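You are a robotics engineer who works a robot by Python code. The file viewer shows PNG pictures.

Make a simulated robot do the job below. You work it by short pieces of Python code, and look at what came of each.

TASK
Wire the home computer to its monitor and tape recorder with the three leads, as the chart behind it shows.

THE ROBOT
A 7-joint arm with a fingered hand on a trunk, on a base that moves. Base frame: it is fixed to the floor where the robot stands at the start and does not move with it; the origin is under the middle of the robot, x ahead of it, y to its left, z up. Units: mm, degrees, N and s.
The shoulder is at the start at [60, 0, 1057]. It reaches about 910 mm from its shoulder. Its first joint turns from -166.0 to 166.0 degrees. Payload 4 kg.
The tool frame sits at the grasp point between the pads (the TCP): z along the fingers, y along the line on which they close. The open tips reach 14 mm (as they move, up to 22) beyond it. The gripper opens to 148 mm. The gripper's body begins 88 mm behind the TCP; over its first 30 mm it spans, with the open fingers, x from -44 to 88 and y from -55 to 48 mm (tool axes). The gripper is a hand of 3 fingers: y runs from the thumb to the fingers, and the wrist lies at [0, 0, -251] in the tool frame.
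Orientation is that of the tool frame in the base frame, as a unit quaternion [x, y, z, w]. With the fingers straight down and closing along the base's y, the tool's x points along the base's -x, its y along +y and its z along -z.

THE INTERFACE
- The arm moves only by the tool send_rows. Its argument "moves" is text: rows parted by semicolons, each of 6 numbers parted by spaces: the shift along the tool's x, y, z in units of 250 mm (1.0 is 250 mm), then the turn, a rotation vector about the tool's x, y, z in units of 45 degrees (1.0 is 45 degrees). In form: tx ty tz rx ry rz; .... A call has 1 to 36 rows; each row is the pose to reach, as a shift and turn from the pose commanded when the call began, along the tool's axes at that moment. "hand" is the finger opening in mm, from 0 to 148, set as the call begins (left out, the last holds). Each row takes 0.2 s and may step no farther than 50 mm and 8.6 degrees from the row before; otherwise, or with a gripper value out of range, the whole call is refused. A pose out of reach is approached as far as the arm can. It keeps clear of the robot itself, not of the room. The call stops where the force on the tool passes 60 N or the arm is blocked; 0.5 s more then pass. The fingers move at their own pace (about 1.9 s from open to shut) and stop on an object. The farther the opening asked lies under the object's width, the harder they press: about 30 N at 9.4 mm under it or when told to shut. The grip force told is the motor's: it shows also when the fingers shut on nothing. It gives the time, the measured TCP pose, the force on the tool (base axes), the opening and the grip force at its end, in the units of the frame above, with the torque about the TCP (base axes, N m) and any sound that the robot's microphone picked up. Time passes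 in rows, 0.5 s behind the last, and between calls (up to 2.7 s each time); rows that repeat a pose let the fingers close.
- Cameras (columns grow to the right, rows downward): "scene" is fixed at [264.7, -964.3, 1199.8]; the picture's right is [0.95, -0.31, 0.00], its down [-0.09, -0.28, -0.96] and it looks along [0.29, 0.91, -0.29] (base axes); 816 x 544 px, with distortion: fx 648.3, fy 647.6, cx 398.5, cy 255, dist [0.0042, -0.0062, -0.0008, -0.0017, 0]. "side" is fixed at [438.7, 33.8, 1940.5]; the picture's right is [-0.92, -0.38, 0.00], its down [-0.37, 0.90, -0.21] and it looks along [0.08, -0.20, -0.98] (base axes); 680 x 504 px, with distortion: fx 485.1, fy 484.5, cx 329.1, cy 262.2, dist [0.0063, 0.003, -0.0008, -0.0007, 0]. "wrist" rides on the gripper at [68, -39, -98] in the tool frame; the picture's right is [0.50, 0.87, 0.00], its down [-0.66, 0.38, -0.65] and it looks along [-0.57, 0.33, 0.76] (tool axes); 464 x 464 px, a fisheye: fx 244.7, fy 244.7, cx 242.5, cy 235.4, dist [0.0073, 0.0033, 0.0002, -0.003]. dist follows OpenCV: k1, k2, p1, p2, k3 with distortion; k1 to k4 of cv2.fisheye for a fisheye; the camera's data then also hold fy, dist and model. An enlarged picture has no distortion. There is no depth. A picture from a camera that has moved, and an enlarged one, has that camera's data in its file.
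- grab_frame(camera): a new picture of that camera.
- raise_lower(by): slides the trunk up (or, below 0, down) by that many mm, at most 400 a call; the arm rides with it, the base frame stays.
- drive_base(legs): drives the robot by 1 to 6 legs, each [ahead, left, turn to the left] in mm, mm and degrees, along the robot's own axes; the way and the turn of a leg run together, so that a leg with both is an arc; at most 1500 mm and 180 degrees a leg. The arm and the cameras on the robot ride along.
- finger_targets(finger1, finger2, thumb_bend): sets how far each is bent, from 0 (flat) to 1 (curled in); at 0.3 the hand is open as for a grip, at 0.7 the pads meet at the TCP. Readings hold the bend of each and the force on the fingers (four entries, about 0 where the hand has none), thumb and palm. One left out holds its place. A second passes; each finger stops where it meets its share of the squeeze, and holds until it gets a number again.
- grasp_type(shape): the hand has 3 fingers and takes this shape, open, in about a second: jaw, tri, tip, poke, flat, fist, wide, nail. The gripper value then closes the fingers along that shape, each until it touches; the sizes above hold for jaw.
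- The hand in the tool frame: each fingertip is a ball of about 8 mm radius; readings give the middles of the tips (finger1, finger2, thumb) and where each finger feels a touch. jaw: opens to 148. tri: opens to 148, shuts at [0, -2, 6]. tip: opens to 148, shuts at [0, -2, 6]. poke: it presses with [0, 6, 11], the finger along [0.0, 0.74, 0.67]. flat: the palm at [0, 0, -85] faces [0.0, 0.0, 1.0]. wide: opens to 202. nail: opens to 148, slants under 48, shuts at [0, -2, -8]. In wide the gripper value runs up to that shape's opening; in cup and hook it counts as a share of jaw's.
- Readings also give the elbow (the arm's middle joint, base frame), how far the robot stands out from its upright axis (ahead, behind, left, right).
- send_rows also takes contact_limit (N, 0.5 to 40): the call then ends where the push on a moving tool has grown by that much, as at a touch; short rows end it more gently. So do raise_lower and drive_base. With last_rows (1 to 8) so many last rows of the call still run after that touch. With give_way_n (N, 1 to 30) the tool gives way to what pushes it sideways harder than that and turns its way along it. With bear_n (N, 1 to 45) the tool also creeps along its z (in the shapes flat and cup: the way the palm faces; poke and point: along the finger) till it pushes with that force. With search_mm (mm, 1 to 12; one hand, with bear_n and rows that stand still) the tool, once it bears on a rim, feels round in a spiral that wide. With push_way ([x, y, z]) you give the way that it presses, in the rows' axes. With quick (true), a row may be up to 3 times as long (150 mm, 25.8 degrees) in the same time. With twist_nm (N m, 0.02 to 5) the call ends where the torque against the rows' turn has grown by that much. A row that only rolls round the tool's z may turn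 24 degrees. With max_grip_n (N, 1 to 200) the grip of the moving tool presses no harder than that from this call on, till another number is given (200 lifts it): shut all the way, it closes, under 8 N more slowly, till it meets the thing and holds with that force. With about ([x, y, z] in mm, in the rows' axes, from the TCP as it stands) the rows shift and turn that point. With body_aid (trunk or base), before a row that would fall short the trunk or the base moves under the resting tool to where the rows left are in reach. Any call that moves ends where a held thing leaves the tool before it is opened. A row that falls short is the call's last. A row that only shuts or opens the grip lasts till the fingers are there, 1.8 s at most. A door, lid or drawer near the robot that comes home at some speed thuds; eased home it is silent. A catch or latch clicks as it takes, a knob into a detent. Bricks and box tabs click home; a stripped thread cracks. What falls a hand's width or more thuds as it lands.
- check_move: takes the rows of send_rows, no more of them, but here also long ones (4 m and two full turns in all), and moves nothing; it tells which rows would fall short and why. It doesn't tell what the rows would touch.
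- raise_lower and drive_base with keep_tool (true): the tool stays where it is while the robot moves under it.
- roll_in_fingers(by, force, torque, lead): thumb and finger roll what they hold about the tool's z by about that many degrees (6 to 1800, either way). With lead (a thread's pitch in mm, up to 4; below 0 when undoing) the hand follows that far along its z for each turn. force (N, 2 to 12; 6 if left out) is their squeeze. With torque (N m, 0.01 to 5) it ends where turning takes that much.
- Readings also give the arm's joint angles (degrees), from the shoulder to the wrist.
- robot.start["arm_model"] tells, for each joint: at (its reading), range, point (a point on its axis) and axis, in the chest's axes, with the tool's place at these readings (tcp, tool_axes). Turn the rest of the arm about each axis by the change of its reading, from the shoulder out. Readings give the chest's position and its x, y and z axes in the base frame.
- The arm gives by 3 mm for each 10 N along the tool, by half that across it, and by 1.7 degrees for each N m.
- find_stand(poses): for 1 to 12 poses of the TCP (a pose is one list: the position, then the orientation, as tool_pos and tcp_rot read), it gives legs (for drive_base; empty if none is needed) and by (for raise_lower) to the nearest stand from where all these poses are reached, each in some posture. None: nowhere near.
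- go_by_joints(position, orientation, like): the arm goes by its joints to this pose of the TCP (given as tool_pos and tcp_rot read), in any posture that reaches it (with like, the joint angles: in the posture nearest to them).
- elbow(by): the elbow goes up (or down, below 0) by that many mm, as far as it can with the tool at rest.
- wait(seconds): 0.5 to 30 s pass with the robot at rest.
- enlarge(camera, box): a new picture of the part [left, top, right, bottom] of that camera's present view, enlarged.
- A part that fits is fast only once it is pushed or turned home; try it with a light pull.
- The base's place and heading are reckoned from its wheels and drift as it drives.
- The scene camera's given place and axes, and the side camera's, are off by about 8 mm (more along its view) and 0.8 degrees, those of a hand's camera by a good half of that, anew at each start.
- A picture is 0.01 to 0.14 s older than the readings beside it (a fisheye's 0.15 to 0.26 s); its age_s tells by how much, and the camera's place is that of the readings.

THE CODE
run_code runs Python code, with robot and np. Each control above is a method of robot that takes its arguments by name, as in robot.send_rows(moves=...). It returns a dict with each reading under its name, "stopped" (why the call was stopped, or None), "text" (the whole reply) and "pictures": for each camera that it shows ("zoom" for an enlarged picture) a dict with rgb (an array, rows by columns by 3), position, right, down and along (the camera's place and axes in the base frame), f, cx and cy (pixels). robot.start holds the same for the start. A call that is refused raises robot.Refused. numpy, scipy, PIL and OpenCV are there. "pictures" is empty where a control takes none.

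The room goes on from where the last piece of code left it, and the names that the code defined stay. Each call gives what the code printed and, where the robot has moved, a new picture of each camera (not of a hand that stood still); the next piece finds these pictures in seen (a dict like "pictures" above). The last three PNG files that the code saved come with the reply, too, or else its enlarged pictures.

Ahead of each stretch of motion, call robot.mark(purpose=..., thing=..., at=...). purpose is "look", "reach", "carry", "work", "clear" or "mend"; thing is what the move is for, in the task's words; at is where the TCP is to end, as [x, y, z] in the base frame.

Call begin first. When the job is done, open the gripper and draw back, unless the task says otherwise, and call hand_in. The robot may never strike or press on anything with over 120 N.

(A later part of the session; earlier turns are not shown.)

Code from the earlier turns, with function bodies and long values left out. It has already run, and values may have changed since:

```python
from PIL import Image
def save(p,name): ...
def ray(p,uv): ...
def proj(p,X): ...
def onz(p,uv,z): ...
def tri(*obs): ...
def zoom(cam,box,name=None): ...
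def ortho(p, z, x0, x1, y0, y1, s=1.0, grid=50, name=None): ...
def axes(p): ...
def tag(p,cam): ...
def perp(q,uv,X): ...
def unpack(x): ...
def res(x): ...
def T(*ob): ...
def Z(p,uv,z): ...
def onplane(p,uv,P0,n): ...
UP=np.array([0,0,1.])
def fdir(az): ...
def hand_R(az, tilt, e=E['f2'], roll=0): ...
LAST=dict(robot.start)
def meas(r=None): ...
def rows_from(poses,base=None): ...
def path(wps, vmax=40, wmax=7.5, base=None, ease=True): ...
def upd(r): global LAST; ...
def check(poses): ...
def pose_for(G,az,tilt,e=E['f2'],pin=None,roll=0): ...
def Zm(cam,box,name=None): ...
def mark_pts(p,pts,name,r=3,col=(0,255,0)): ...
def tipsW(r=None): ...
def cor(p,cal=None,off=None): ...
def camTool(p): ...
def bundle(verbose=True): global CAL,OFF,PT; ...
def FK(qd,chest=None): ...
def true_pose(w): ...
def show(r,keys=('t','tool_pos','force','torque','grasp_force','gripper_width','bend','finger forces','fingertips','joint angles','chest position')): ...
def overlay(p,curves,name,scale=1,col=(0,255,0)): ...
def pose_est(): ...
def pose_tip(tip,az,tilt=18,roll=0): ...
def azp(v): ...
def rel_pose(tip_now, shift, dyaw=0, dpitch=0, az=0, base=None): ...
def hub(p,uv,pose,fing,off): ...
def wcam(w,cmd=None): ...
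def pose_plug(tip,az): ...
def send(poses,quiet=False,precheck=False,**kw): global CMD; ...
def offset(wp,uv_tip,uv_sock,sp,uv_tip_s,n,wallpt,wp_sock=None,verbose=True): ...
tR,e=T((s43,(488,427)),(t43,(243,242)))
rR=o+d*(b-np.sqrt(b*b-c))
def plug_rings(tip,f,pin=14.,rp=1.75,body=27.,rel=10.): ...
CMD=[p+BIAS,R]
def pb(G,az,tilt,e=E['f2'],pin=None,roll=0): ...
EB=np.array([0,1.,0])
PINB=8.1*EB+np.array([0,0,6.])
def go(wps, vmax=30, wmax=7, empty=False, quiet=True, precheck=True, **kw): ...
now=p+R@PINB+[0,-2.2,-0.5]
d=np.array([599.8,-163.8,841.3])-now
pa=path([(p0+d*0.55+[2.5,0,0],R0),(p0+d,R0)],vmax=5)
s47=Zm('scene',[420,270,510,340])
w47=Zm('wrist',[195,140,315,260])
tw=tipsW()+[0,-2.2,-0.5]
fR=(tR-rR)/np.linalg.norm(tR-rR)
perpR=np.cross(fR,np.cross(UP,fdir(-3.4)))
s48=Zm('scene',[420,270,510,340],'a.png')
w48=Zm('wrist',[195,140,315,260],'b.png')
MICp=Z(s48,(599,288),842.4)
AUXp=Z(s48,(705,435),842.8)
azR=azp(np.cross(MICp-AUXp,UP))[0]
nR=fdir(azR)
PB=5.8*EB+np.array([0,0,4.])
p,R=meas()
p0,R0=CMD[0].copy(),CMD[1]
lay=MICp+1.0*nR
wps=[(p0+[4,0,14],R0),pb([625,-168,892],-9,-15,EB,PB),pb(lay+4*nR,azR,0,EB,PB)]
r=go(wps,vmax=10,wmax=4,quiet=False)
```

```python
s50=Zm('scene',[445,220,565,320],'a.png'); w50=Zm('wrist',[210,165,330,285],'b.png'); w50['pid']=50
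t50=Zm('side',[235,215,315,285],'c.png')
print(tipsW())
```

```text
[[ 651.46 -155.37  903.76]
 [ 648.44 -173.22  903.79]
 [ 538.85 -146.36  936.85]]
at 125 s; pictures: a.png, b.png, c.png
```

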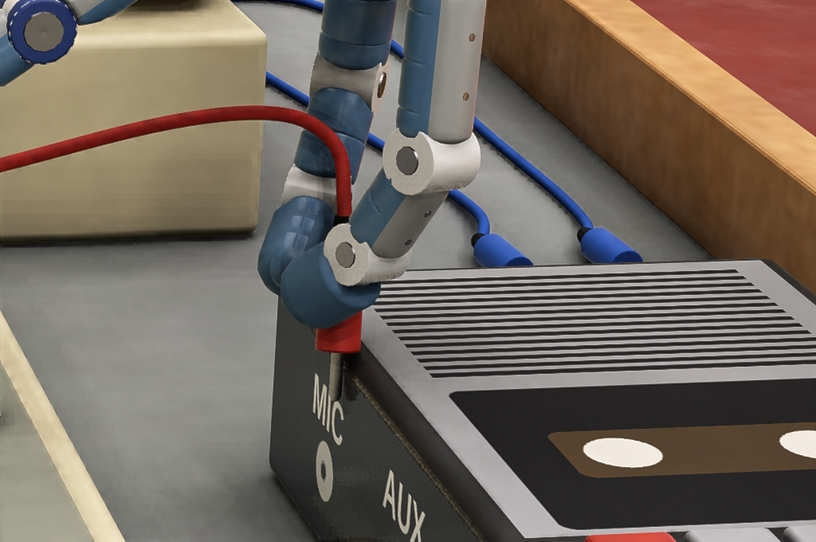

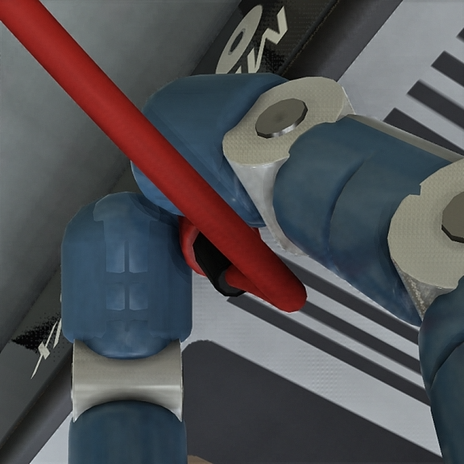

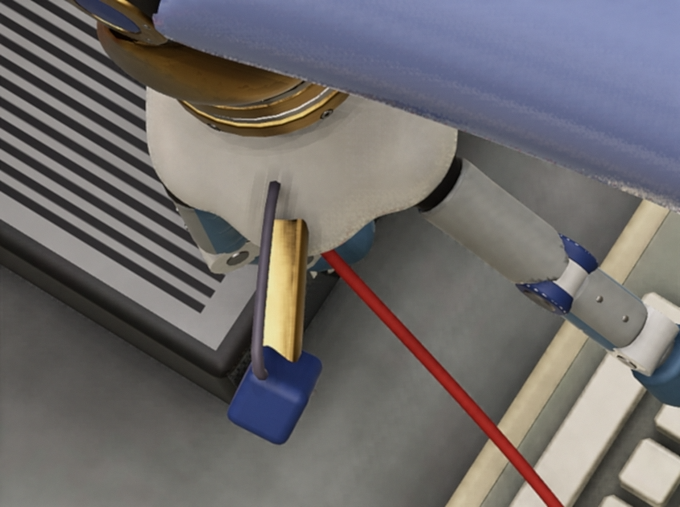

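```python
print('MIC now',Z(s50,(324,472),842.4))
for uv in [(335,398),(338,352),(343,218),(255,112)]: print(onplane(s50,uv,[655,-166,890],[0.16,1,0]))
robot.mark(purpose='mend',thing='red lead, first plug',at=[665,-167,960])
r=upd(robot.finger_targets(finger1=0.703,finger2=0.703)); show(r)
p0,R0=CMD[0].copy(),CMD[1]
r=go([(p0+[1,0,15],R0),(p0+[6,-1,32],R0),(p0+[10,-1.5,44],R0)],vmax=6,quiet=False,empty=True)
s51=Zm('scene',[445,200,565,320],'a.png'); w51=Zm('wrist',[200,155,330,285],'b.png')
```

```text
MIC now [ 661.7 -164.2  842.4]
[ 662.01 -167.12  864.98]
[ 661.99 -167.12  878.16]
[ 660.92 -166.95  915.96]
[ 635.61 -162.9   945.81]
t 126.1 | tool_pos [645.7, -163.4, 910.4] | force [-0.8, 1.0, 0.4] | torque [0.01, 0.0, 0.02] | grasp_force 0.1 | gripper_width 102.7 | bend [0.7, 0.7, 0.0] | finger forces [0.0, 0.1, 0.1, 0.0, 0.0, 0.0] | fingertips [[7.8, 3.4, 5.5], [-7.6, 3.8, 6.3], [0.1, -110.3, -15.4]] | joint angles [8.1, 50.0, 4.5, 62.0, -2.8, 73.9, 5.2] | chest position [19.4, -111.2, 1057.3]
    mean force: [-0.09, 0.01, -0.12]
t 128.3 | tool_pos [655.6, -165.3, 954.1] | force [-0.5, 0.7, 0.0] | torque [-0.01, -0.04, -0.03] | grasp_force 0.1 | gripper_width 102.8 | bend [0.7, 0.7, 0.0] | finger forces [0.1, 0.0, 0.0, 0.1, 0.0, 0.1] | fingertips [[7.8, 3.4, 5.5], [-6.7, 4.8, 6.5], [0.1, -110.3, -15.4]] | joint angles [7.9, 50.1, 4.5, 54.2, -2.7, 81.7, 5.0] | chest position [19.4, -111.2, 1057.3]
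   meas-cmd [-1.9 -2.5 -1.8] [-0.    0.   -0.09]
at 128 s; pictures: scene, wrist, side, a.png, b.png
```

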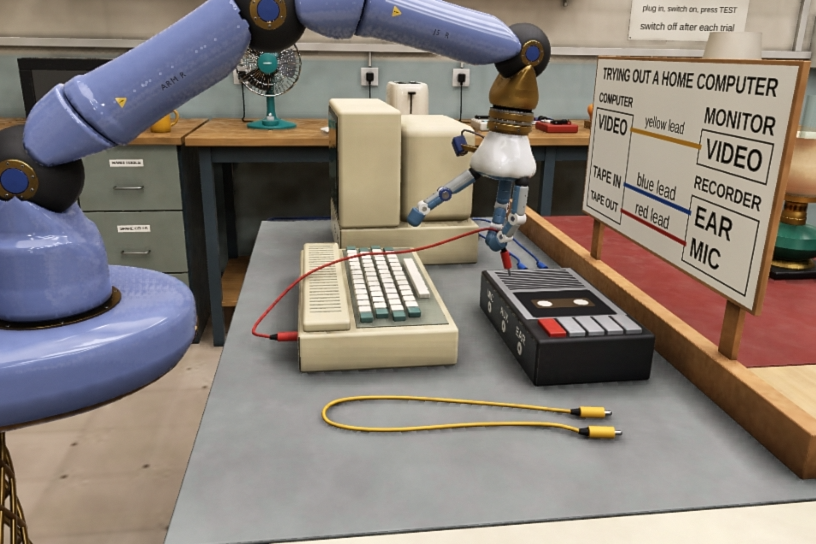

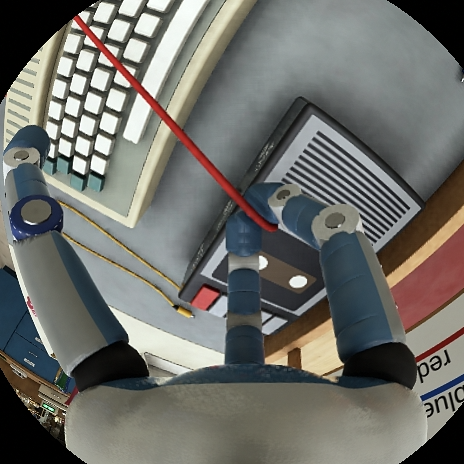

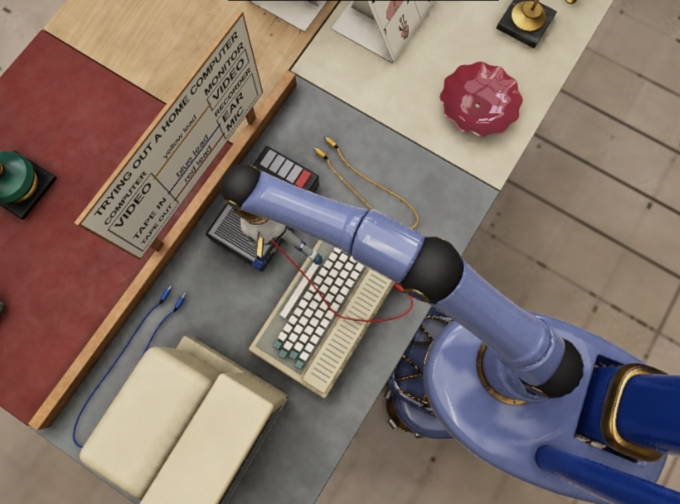

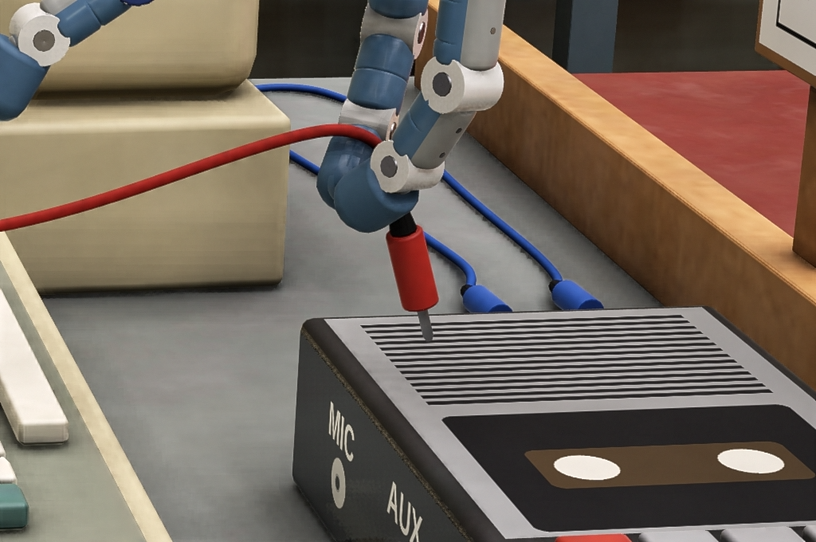

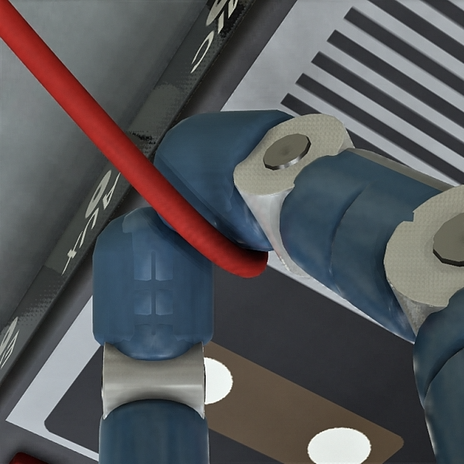

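```python
tw=tipsW(); mid=(tw[0]+tw[1])/2+[0,0,0]; print(mid)
lR=np.cross(UP,nR)
for uv in [(429,340),(420,306),(406,232),(402,215),(345,130)]:
    X=onplane(s51,uv,mid+[0,-1,0],lR); print(X,'past wall %.1f'%((X-MICp)@nR))
print('if on the top',Z(s51,(429,341),881.5))
```

```text
[ 659.12 -165.28  947.72]
[ 687.13 -170.98  892.11] past wall 26.2
[ 683.36 -170.35  903.75] past wall 22.3
[ 677.06 -169.29  928.71] past wall 15.9
[ 675.37 -169.01  934.39] past wall 14.2
[ 655.29 -165.63  962.64] past wall -6.1
if on the top [ 701.1 -144.8  881.5]
at 128 s; pictures: none, as the robot has not moved
```

```python
PM=4.0*EB+np.array([0,0,6.])
def Mpose(past,z,lean=-5):
    G=MICp+past*nR+[0,-1.2,0]; G[2]=z
    return pb(G,azR,lean,EB,PM)
BIAS=np.array([1.8,2.2,1.6])
r=go([Mpose(4,938,-4),Mpose(-3,932,-4),Mpose(-17,924,-5)],vmax=5,empty=True,quiet=False)
s52=Zm('scene',[445,215,555,315],'a.png'); w52=Zm('wrist',[200,155,350,305],'b.png')
```

```text
t 130.7 | tool_pos [643.5, -162.6, 930.9] | force [-0.2, -0.2, 0.7] | torque [0.01, -0.06, -0.02] | grasp_force 0.1 | gripper_width 102.7 | bend [0.7, 0.7, 0.0] | finger forces [0.0, 0.0, 0.0, 0.0, 0.1, 0.0] | fingertips [[7.8, 3.4, 5.5], [-6.7, 4.8, 6.5], [0.1, -110.3, -15.4]] | joint angles [7.8, 47.1, 4.3, 63.5, -2.7, 74.4, 5.9] | chest position [19.3, -111.2, 1057.3]
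   meas-cmd [ 0.18 -2.49 -1.03] [ 0.23  0.02 -0.21]
at 131 s; pictures: scene, wrist, side, a.png, b.png
```

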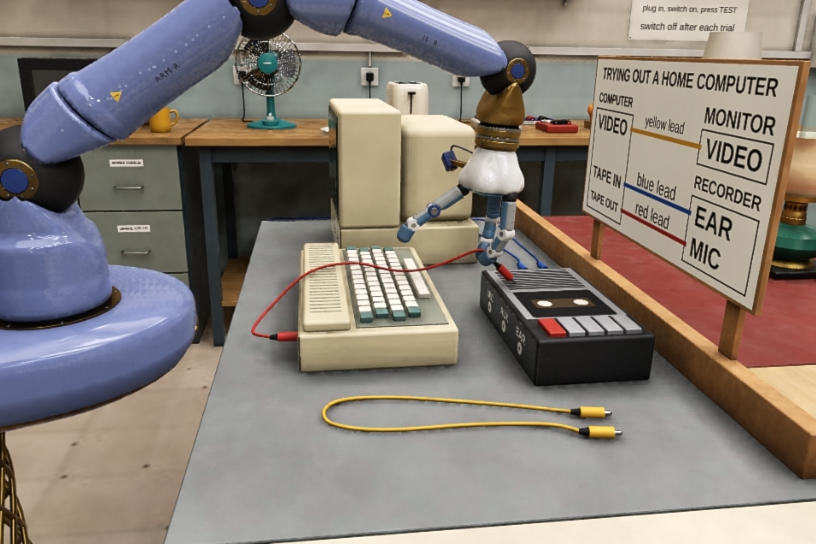

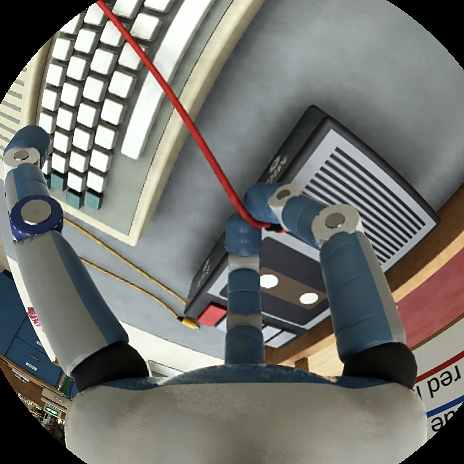

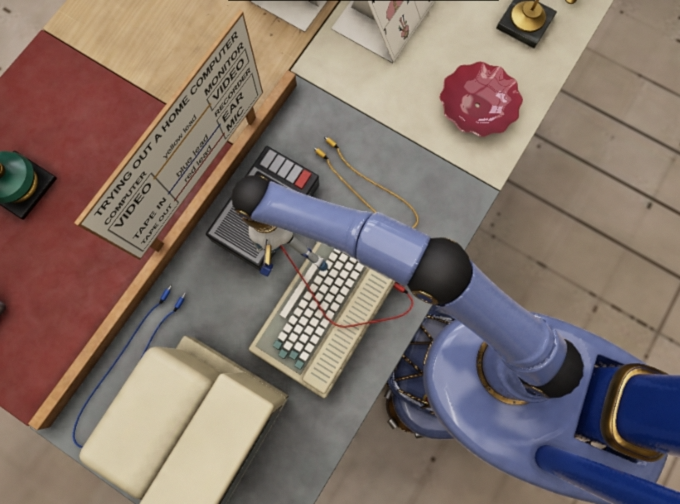

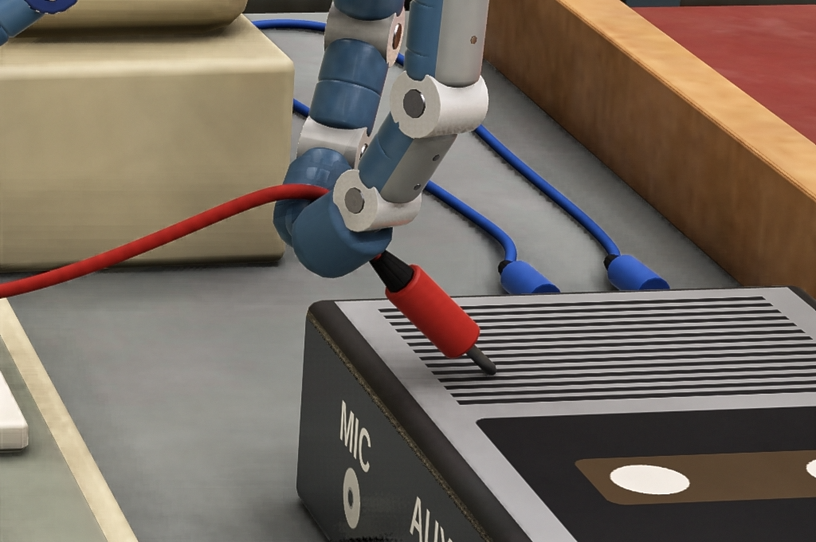

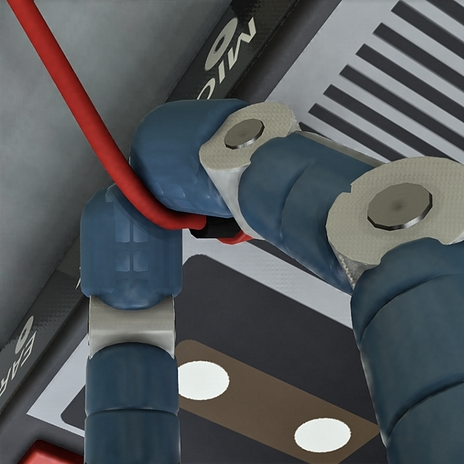

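```python
X=Z(s52,(493,372),882.3); print(X,'past',(X-MICp)@nR,'left',(X-MICp)@lR)
for uv in [(376,255),(300,190)]:
    Y=onplane(s52,uv,X,lR); print(Y,(Y-MICp)@nR)
```

```text
[ 692.5 -181.   882.3] past 33.10868622251679 left -11.167134664672238
[ 658.63 -175.31  916.1 ] -1.2364704944124993
[ 637.38 -171.74  934.49] -22.78751947204067
at 131 s; pictures: none, as the robot has not moved
```

```python
def Mpose(past,z,lean=-5,side=-1.2):
    G=MICp+past*nR+side*lR; G[2]=z
    return pb(G,azR,lean,EB,PM)
r=go([Mpose(-29,909,-6,-2),Mpose(-38,893,-7,-3),Mpose(-42,880,-8,-3)],vmax=5,empty=True,quiet=False)
s53=Zm('scene',[440,245,540,315],'a.png'); w53=Zm('wrist',[200,155,350,305],'b.png')
```

```text
t 133.5 | tool_pos [617.5, -159.9, 886.8] | force [0.5, -0.2, 0.6] | torque [0.01, -0.02, 0.01] | grasp_force 0.1 | gripper_width 102.7 | bend [0.7, 0.7, 0.0] | finger forces [0.0, 0.0, 0.0, 0.1, 0.0, 0.0] | fingertips [[6.5, 3.9, 5.7], [-6.7, 4.8, 6.5], [0.1, -110.3, -15.4]] | joint angles [8.0, 47.5, 4.1, 71.2, -2.6, 69.1, 6.0] | chest position [19.3, -111.2, 1057.3]
   meas-cmd [-1.   -2.12 -1.3 ] [-0.04 -0.18 -0.05]
at 134 s; pictures: scene, wrist, side, a.png, b.png
```

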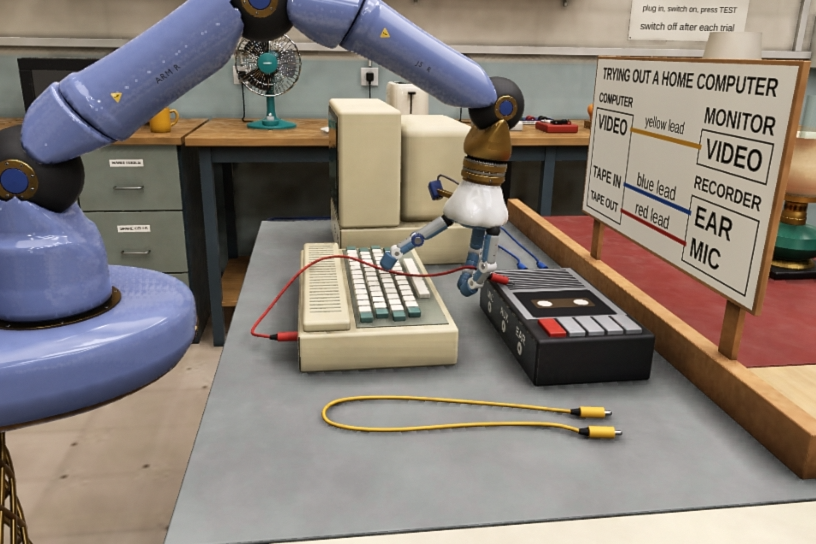

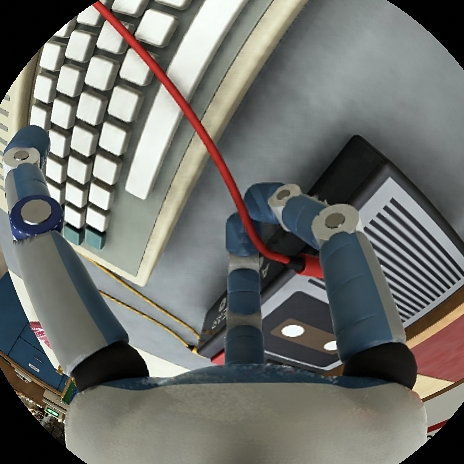

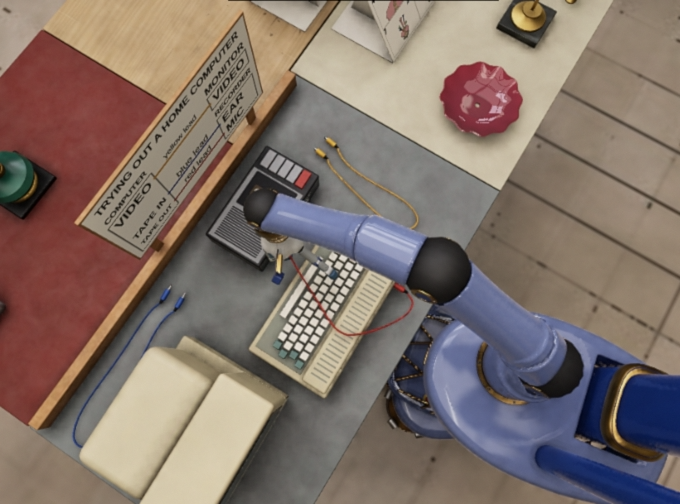

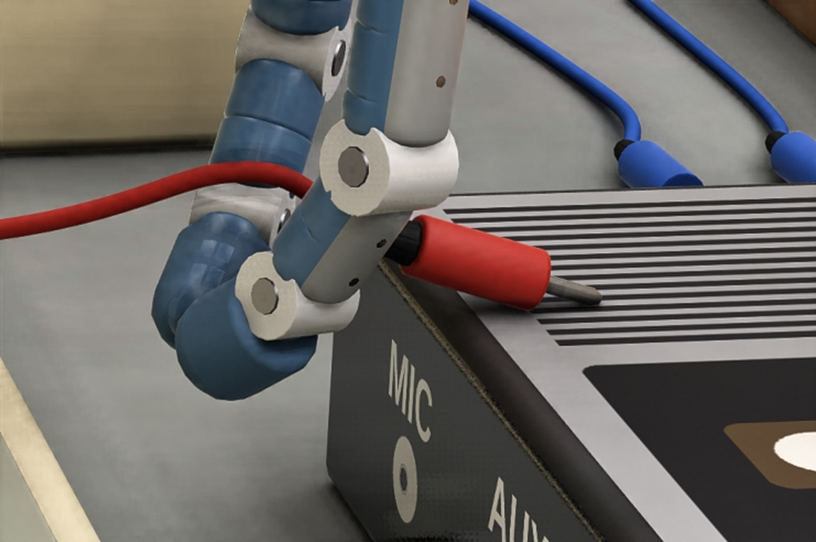

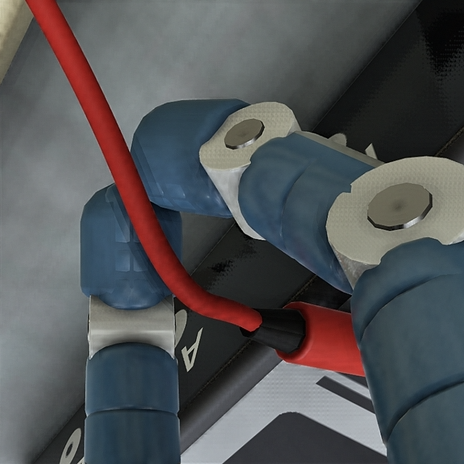

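```python
print(T((s53,(245,172)),(w53,(155,243))),tipsW())
r=upd(robot.finger_targets(finger1=0.59,finger2=0.59)); show(r)
p0,R0=CMD[0].copy(),CMD[1]
r=go([(p0+[0,0,25],R0),(p0+[5,0,70],R0)],vmax=14,empty=True)
s54=Zm('scene',[455,245,545,305],'a.png'); w54=Zm('wrist',[200,120,350,270],'b.png'); t54=Zm('side',[235,215,315,285],'c.png')
```

```text
(array([ 624.9, -157. ,  904. ]), array([3.4, 3.4])) [[ 621.63 -154.01  880.62]
 [ 620.2  -167.15  879.71]
 [ 511.83 -141.93  917.05]]
t 134.8 | tool_pos [617.8, -159.9, 886.4] | force [1.4, -0.6, -0.4] | torque [0.02, 0.02, -0.01] | grasp_force 0.1 | gripper_width 109.3 | bend [0.63, 0.63, 0.0] | finger forces [0.0, 0.0, 0.0, 0.0, 0.1, 0.1] | fingertips [[18.2, 10.5, 5.5], [-18.0, 10.7, 5.0], [0.1, -110.3, -15.4]] | joint angles [8.0, 47.6, 4.1, 71.2, -2.6, 69.1, 6.0] | chest position [19.4, -111.2, 1057.3]
    mean force: [0.11, -0.06, 0.06]
at 137 s; pictures: scene, wrist, side, a.png, b.png, c.png
```

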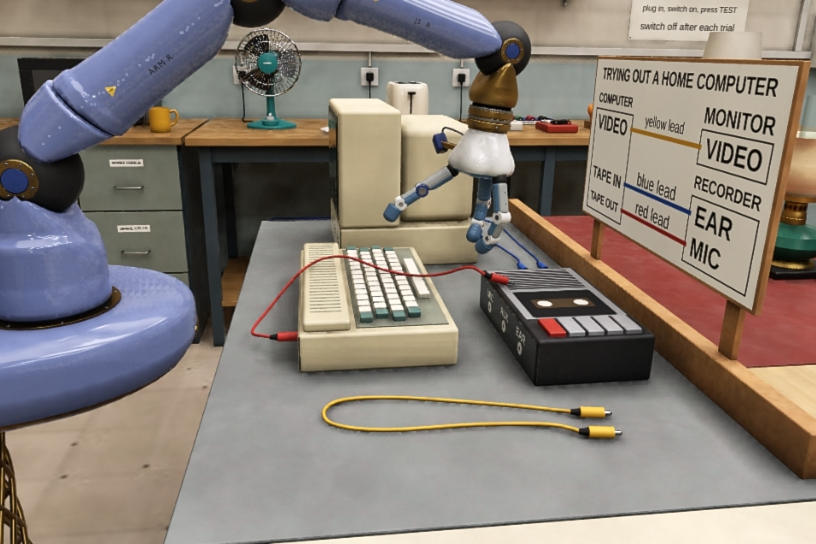

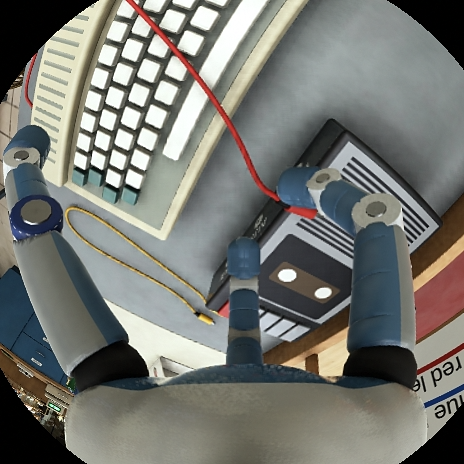

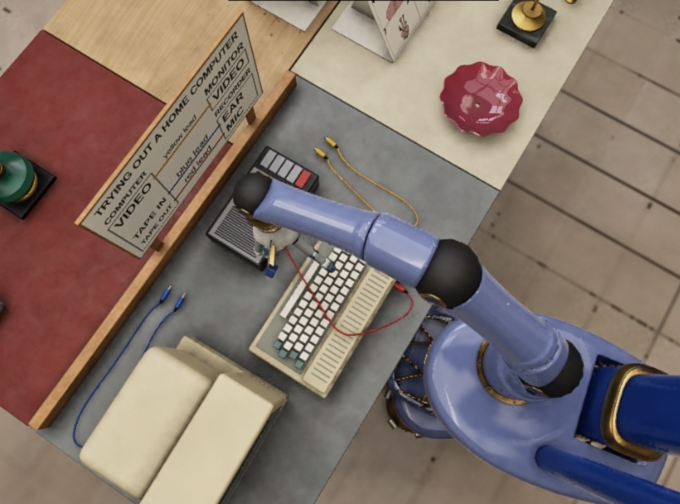

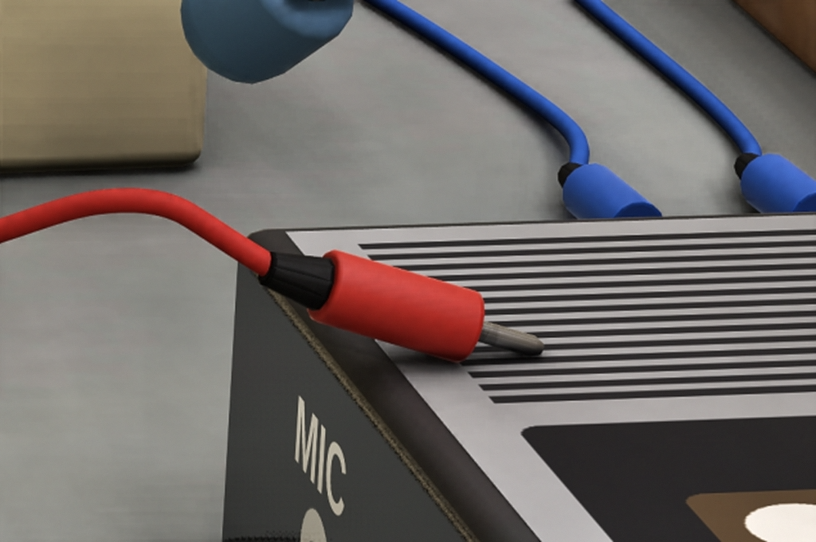

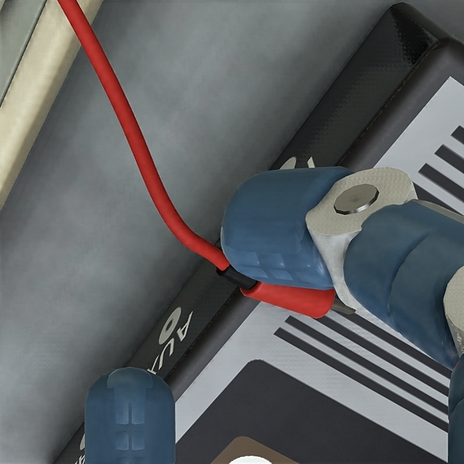

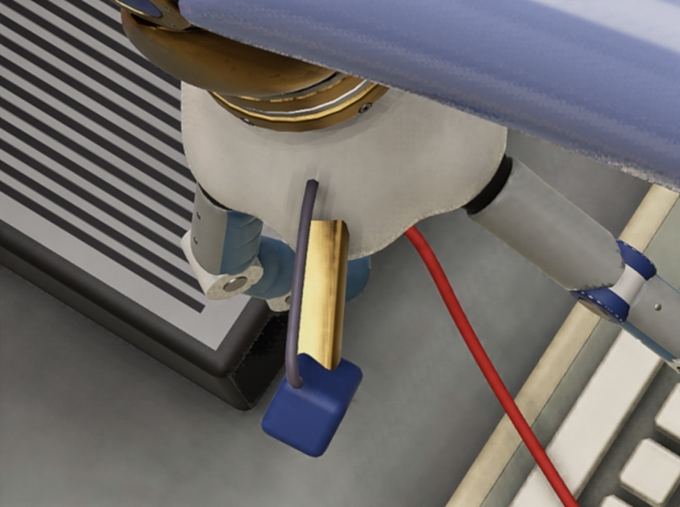

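```python
for cam in ['scene','side','wrist']:
    r=robot.grab_frame(camera=cam)
    p=r['pictures'][cam]
    Image.fromarray(np.asarray(p['rgb']).astype(np.uint8)).resize((p['rgb'].shape[1]*2,p['rgb'].shape[0]*2),Image.BICUBIC).save(cam+'_now.png')
print(r['text'])
```

```text
taken
at 137 s; pictures: scene_now.png, side_now.png, wrist_now.png
```

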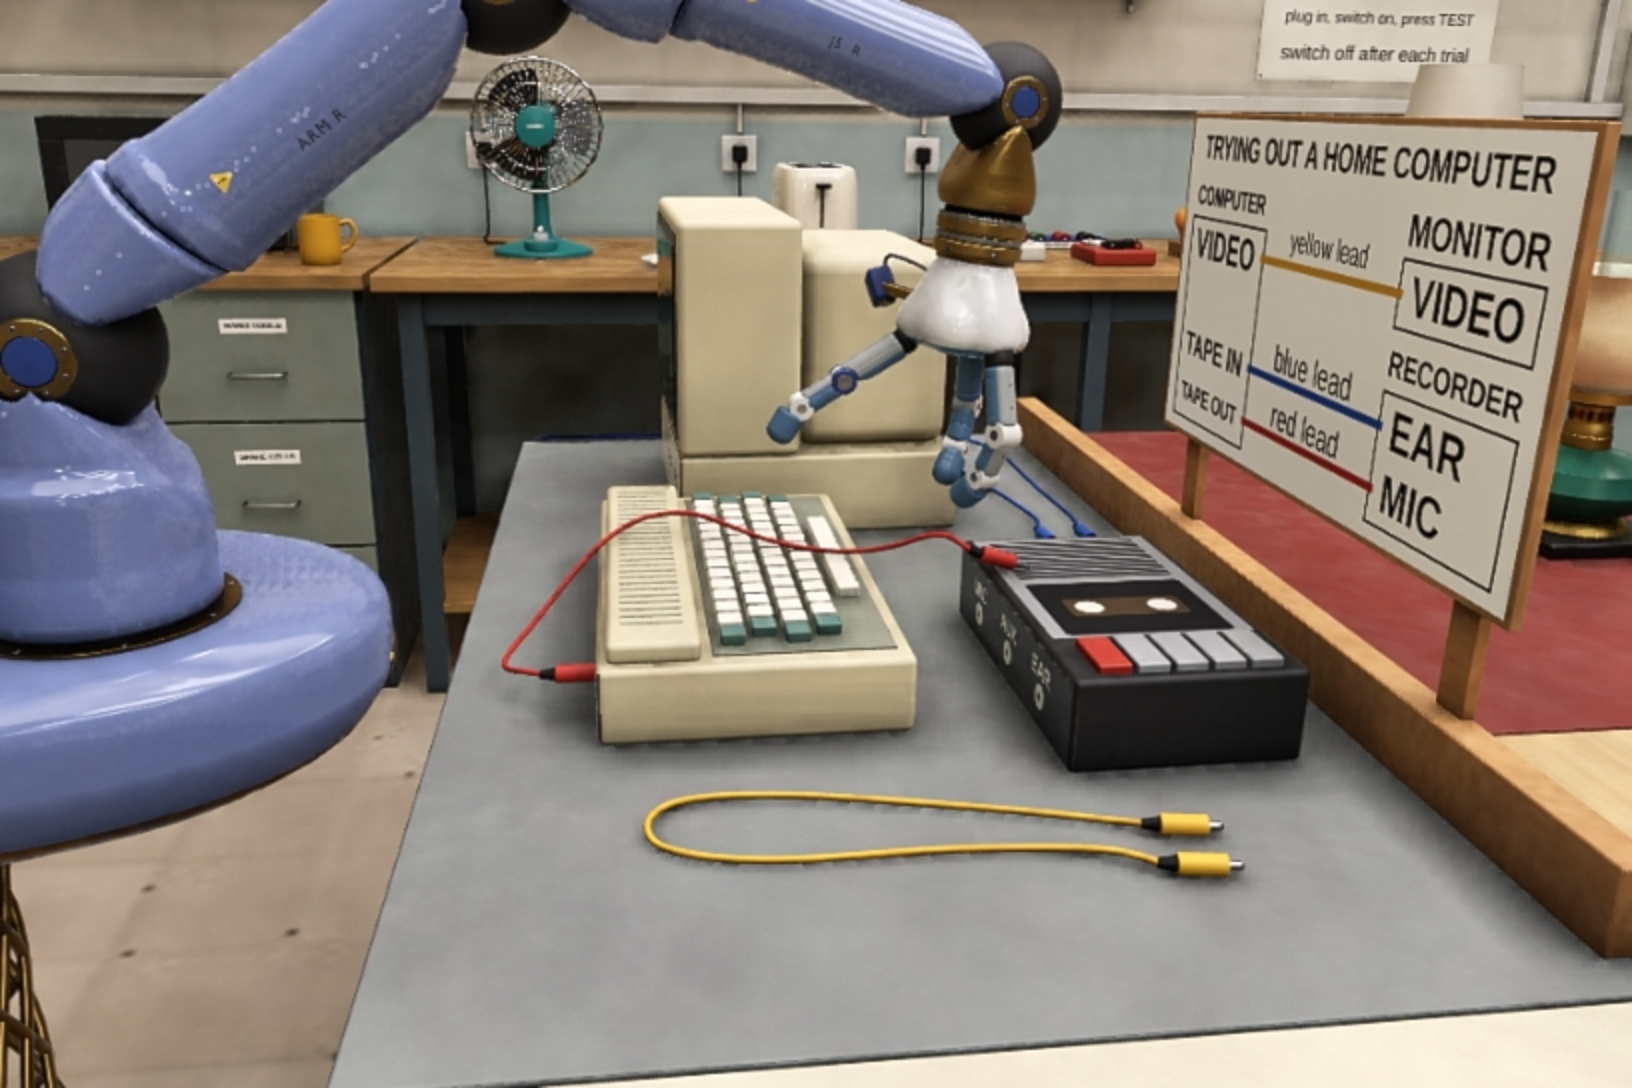

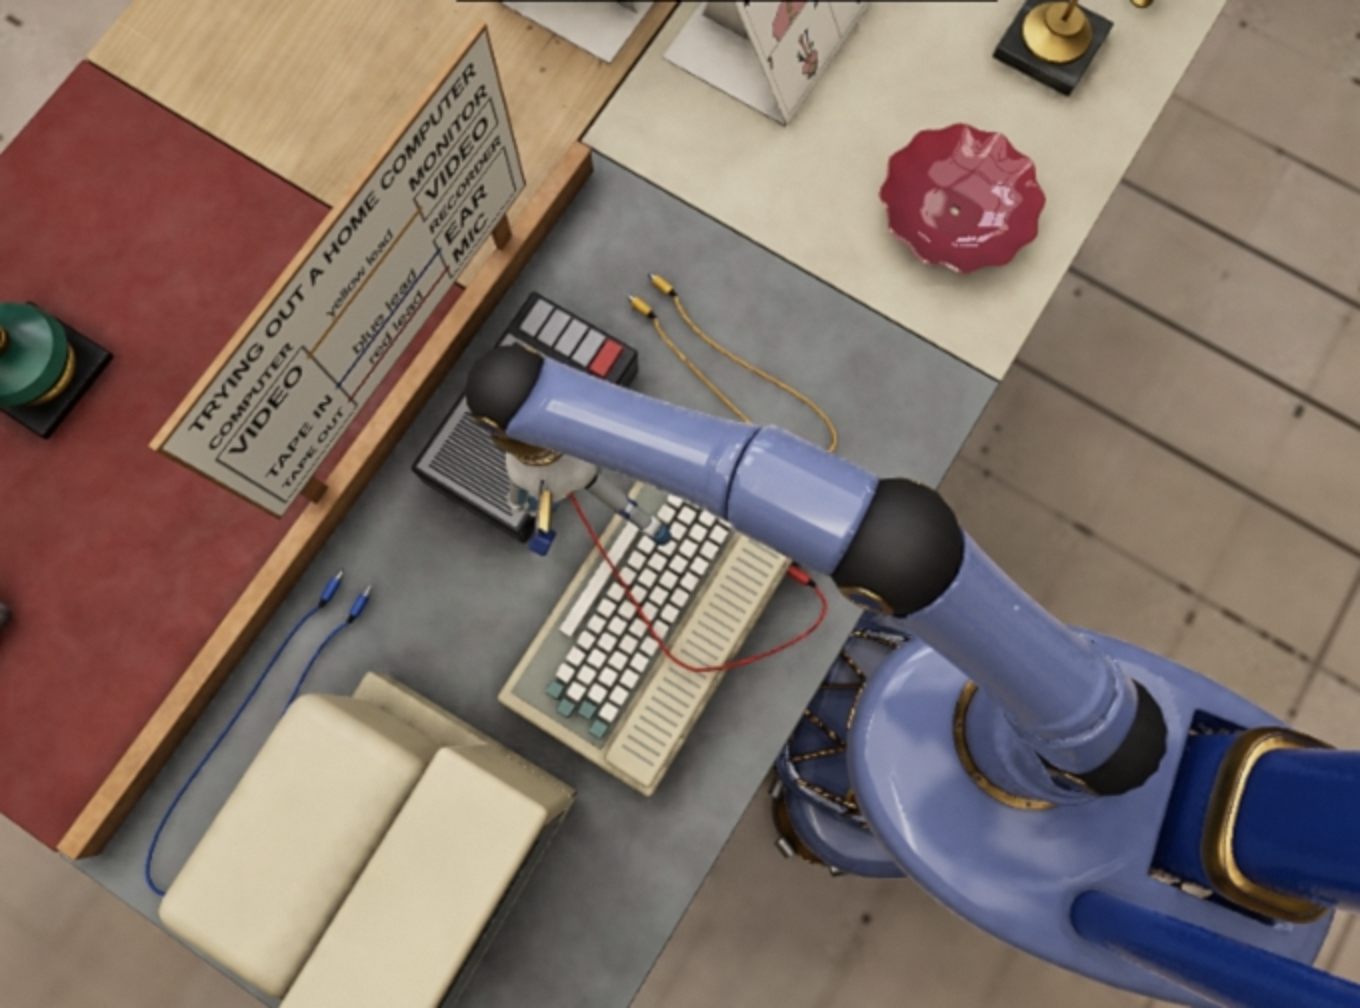

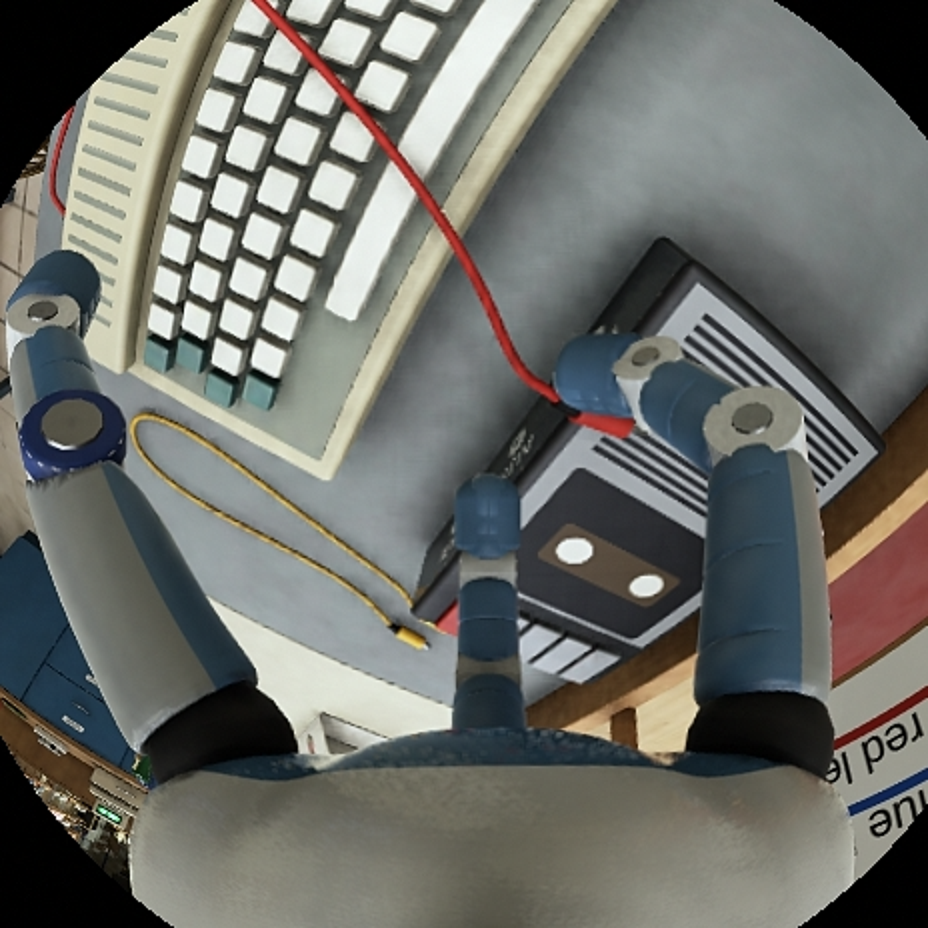

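```python
s60=Zm('scene',[465,250,535,300],'s60.png')
w60=Zm('wrist',[255,175,345,245],'w60.png')
print(s60['rgb'].shape,w60['rgb'].shape)
show(LAST)
```

```text
(542, 816, 3) (464, 464, 3)
t 136.9 | tool_pos [623.0, -159.4, 956.6] | force [0.4, 0.3, 0.7] | torque [0.0, 0.03, 0.0] | grasp_force 0.1 | gripper_width 114.5 | bend [0.59, 0.59, 0.0] | finger forces [0.1, 0.0, 0.0, 0.0, 0.0, 0.0] | fingertips [[25.4, 13.9, 6.1], [-24.1, 13.6, 6.5], [0.1, -110.3, -15.4]] | joint angles [7.7, 44.2, 4.2, 64.5, -2.3, 79.0, 5.9] | chest position [19.4, -111.2, 1057.3]
at 137 s; pictures: s60.png, w60.png
```

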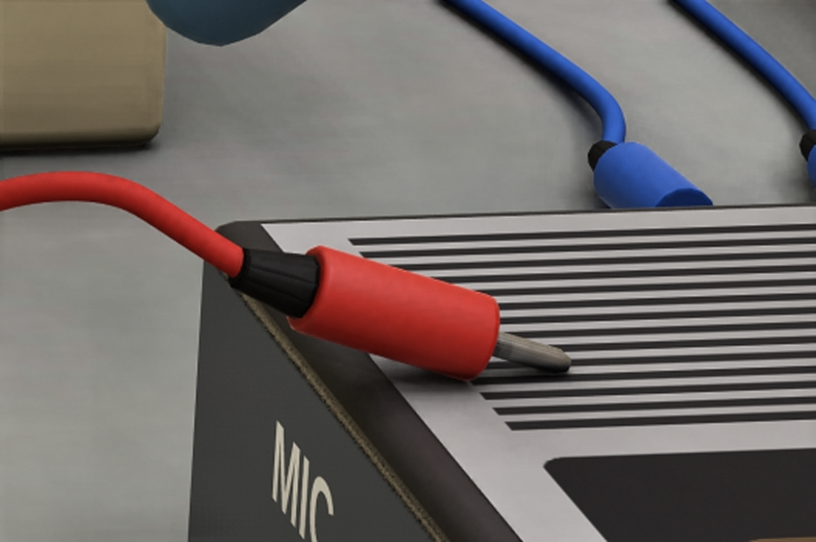

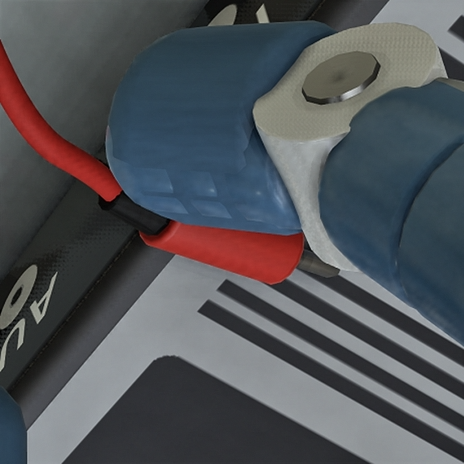

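```python
wq=wcam(w60)
A,e1=T((s60,(236,269)),(wq,(111,200)))
B,e2=T((s60,(571,363)),(wq,(340,273)))
print(A,e1,B,e2,np.linalg.norm(B-A),azp(B-A))
d=(B-A)/np.linalg.norm(B-A)
rings=plug_rings(B,d)
a=overlay(s60,rings,None); b=overlay(wq,rings,None,scale=542/464)
im=Image.new('RGB',(816+542,542)); im.paste(a,(0,0)); im.paste(b,(816,0)); im.save('o.png')
```

```text
[ 645.9 -171.8  896.8] [0. 0.] [ 693.  -176.7  880.6] [0.7 0.7] 50.048576403330394 (np.float64(-5.94), np.float64(-18.89))
at 137 s; pictures: o.png
```

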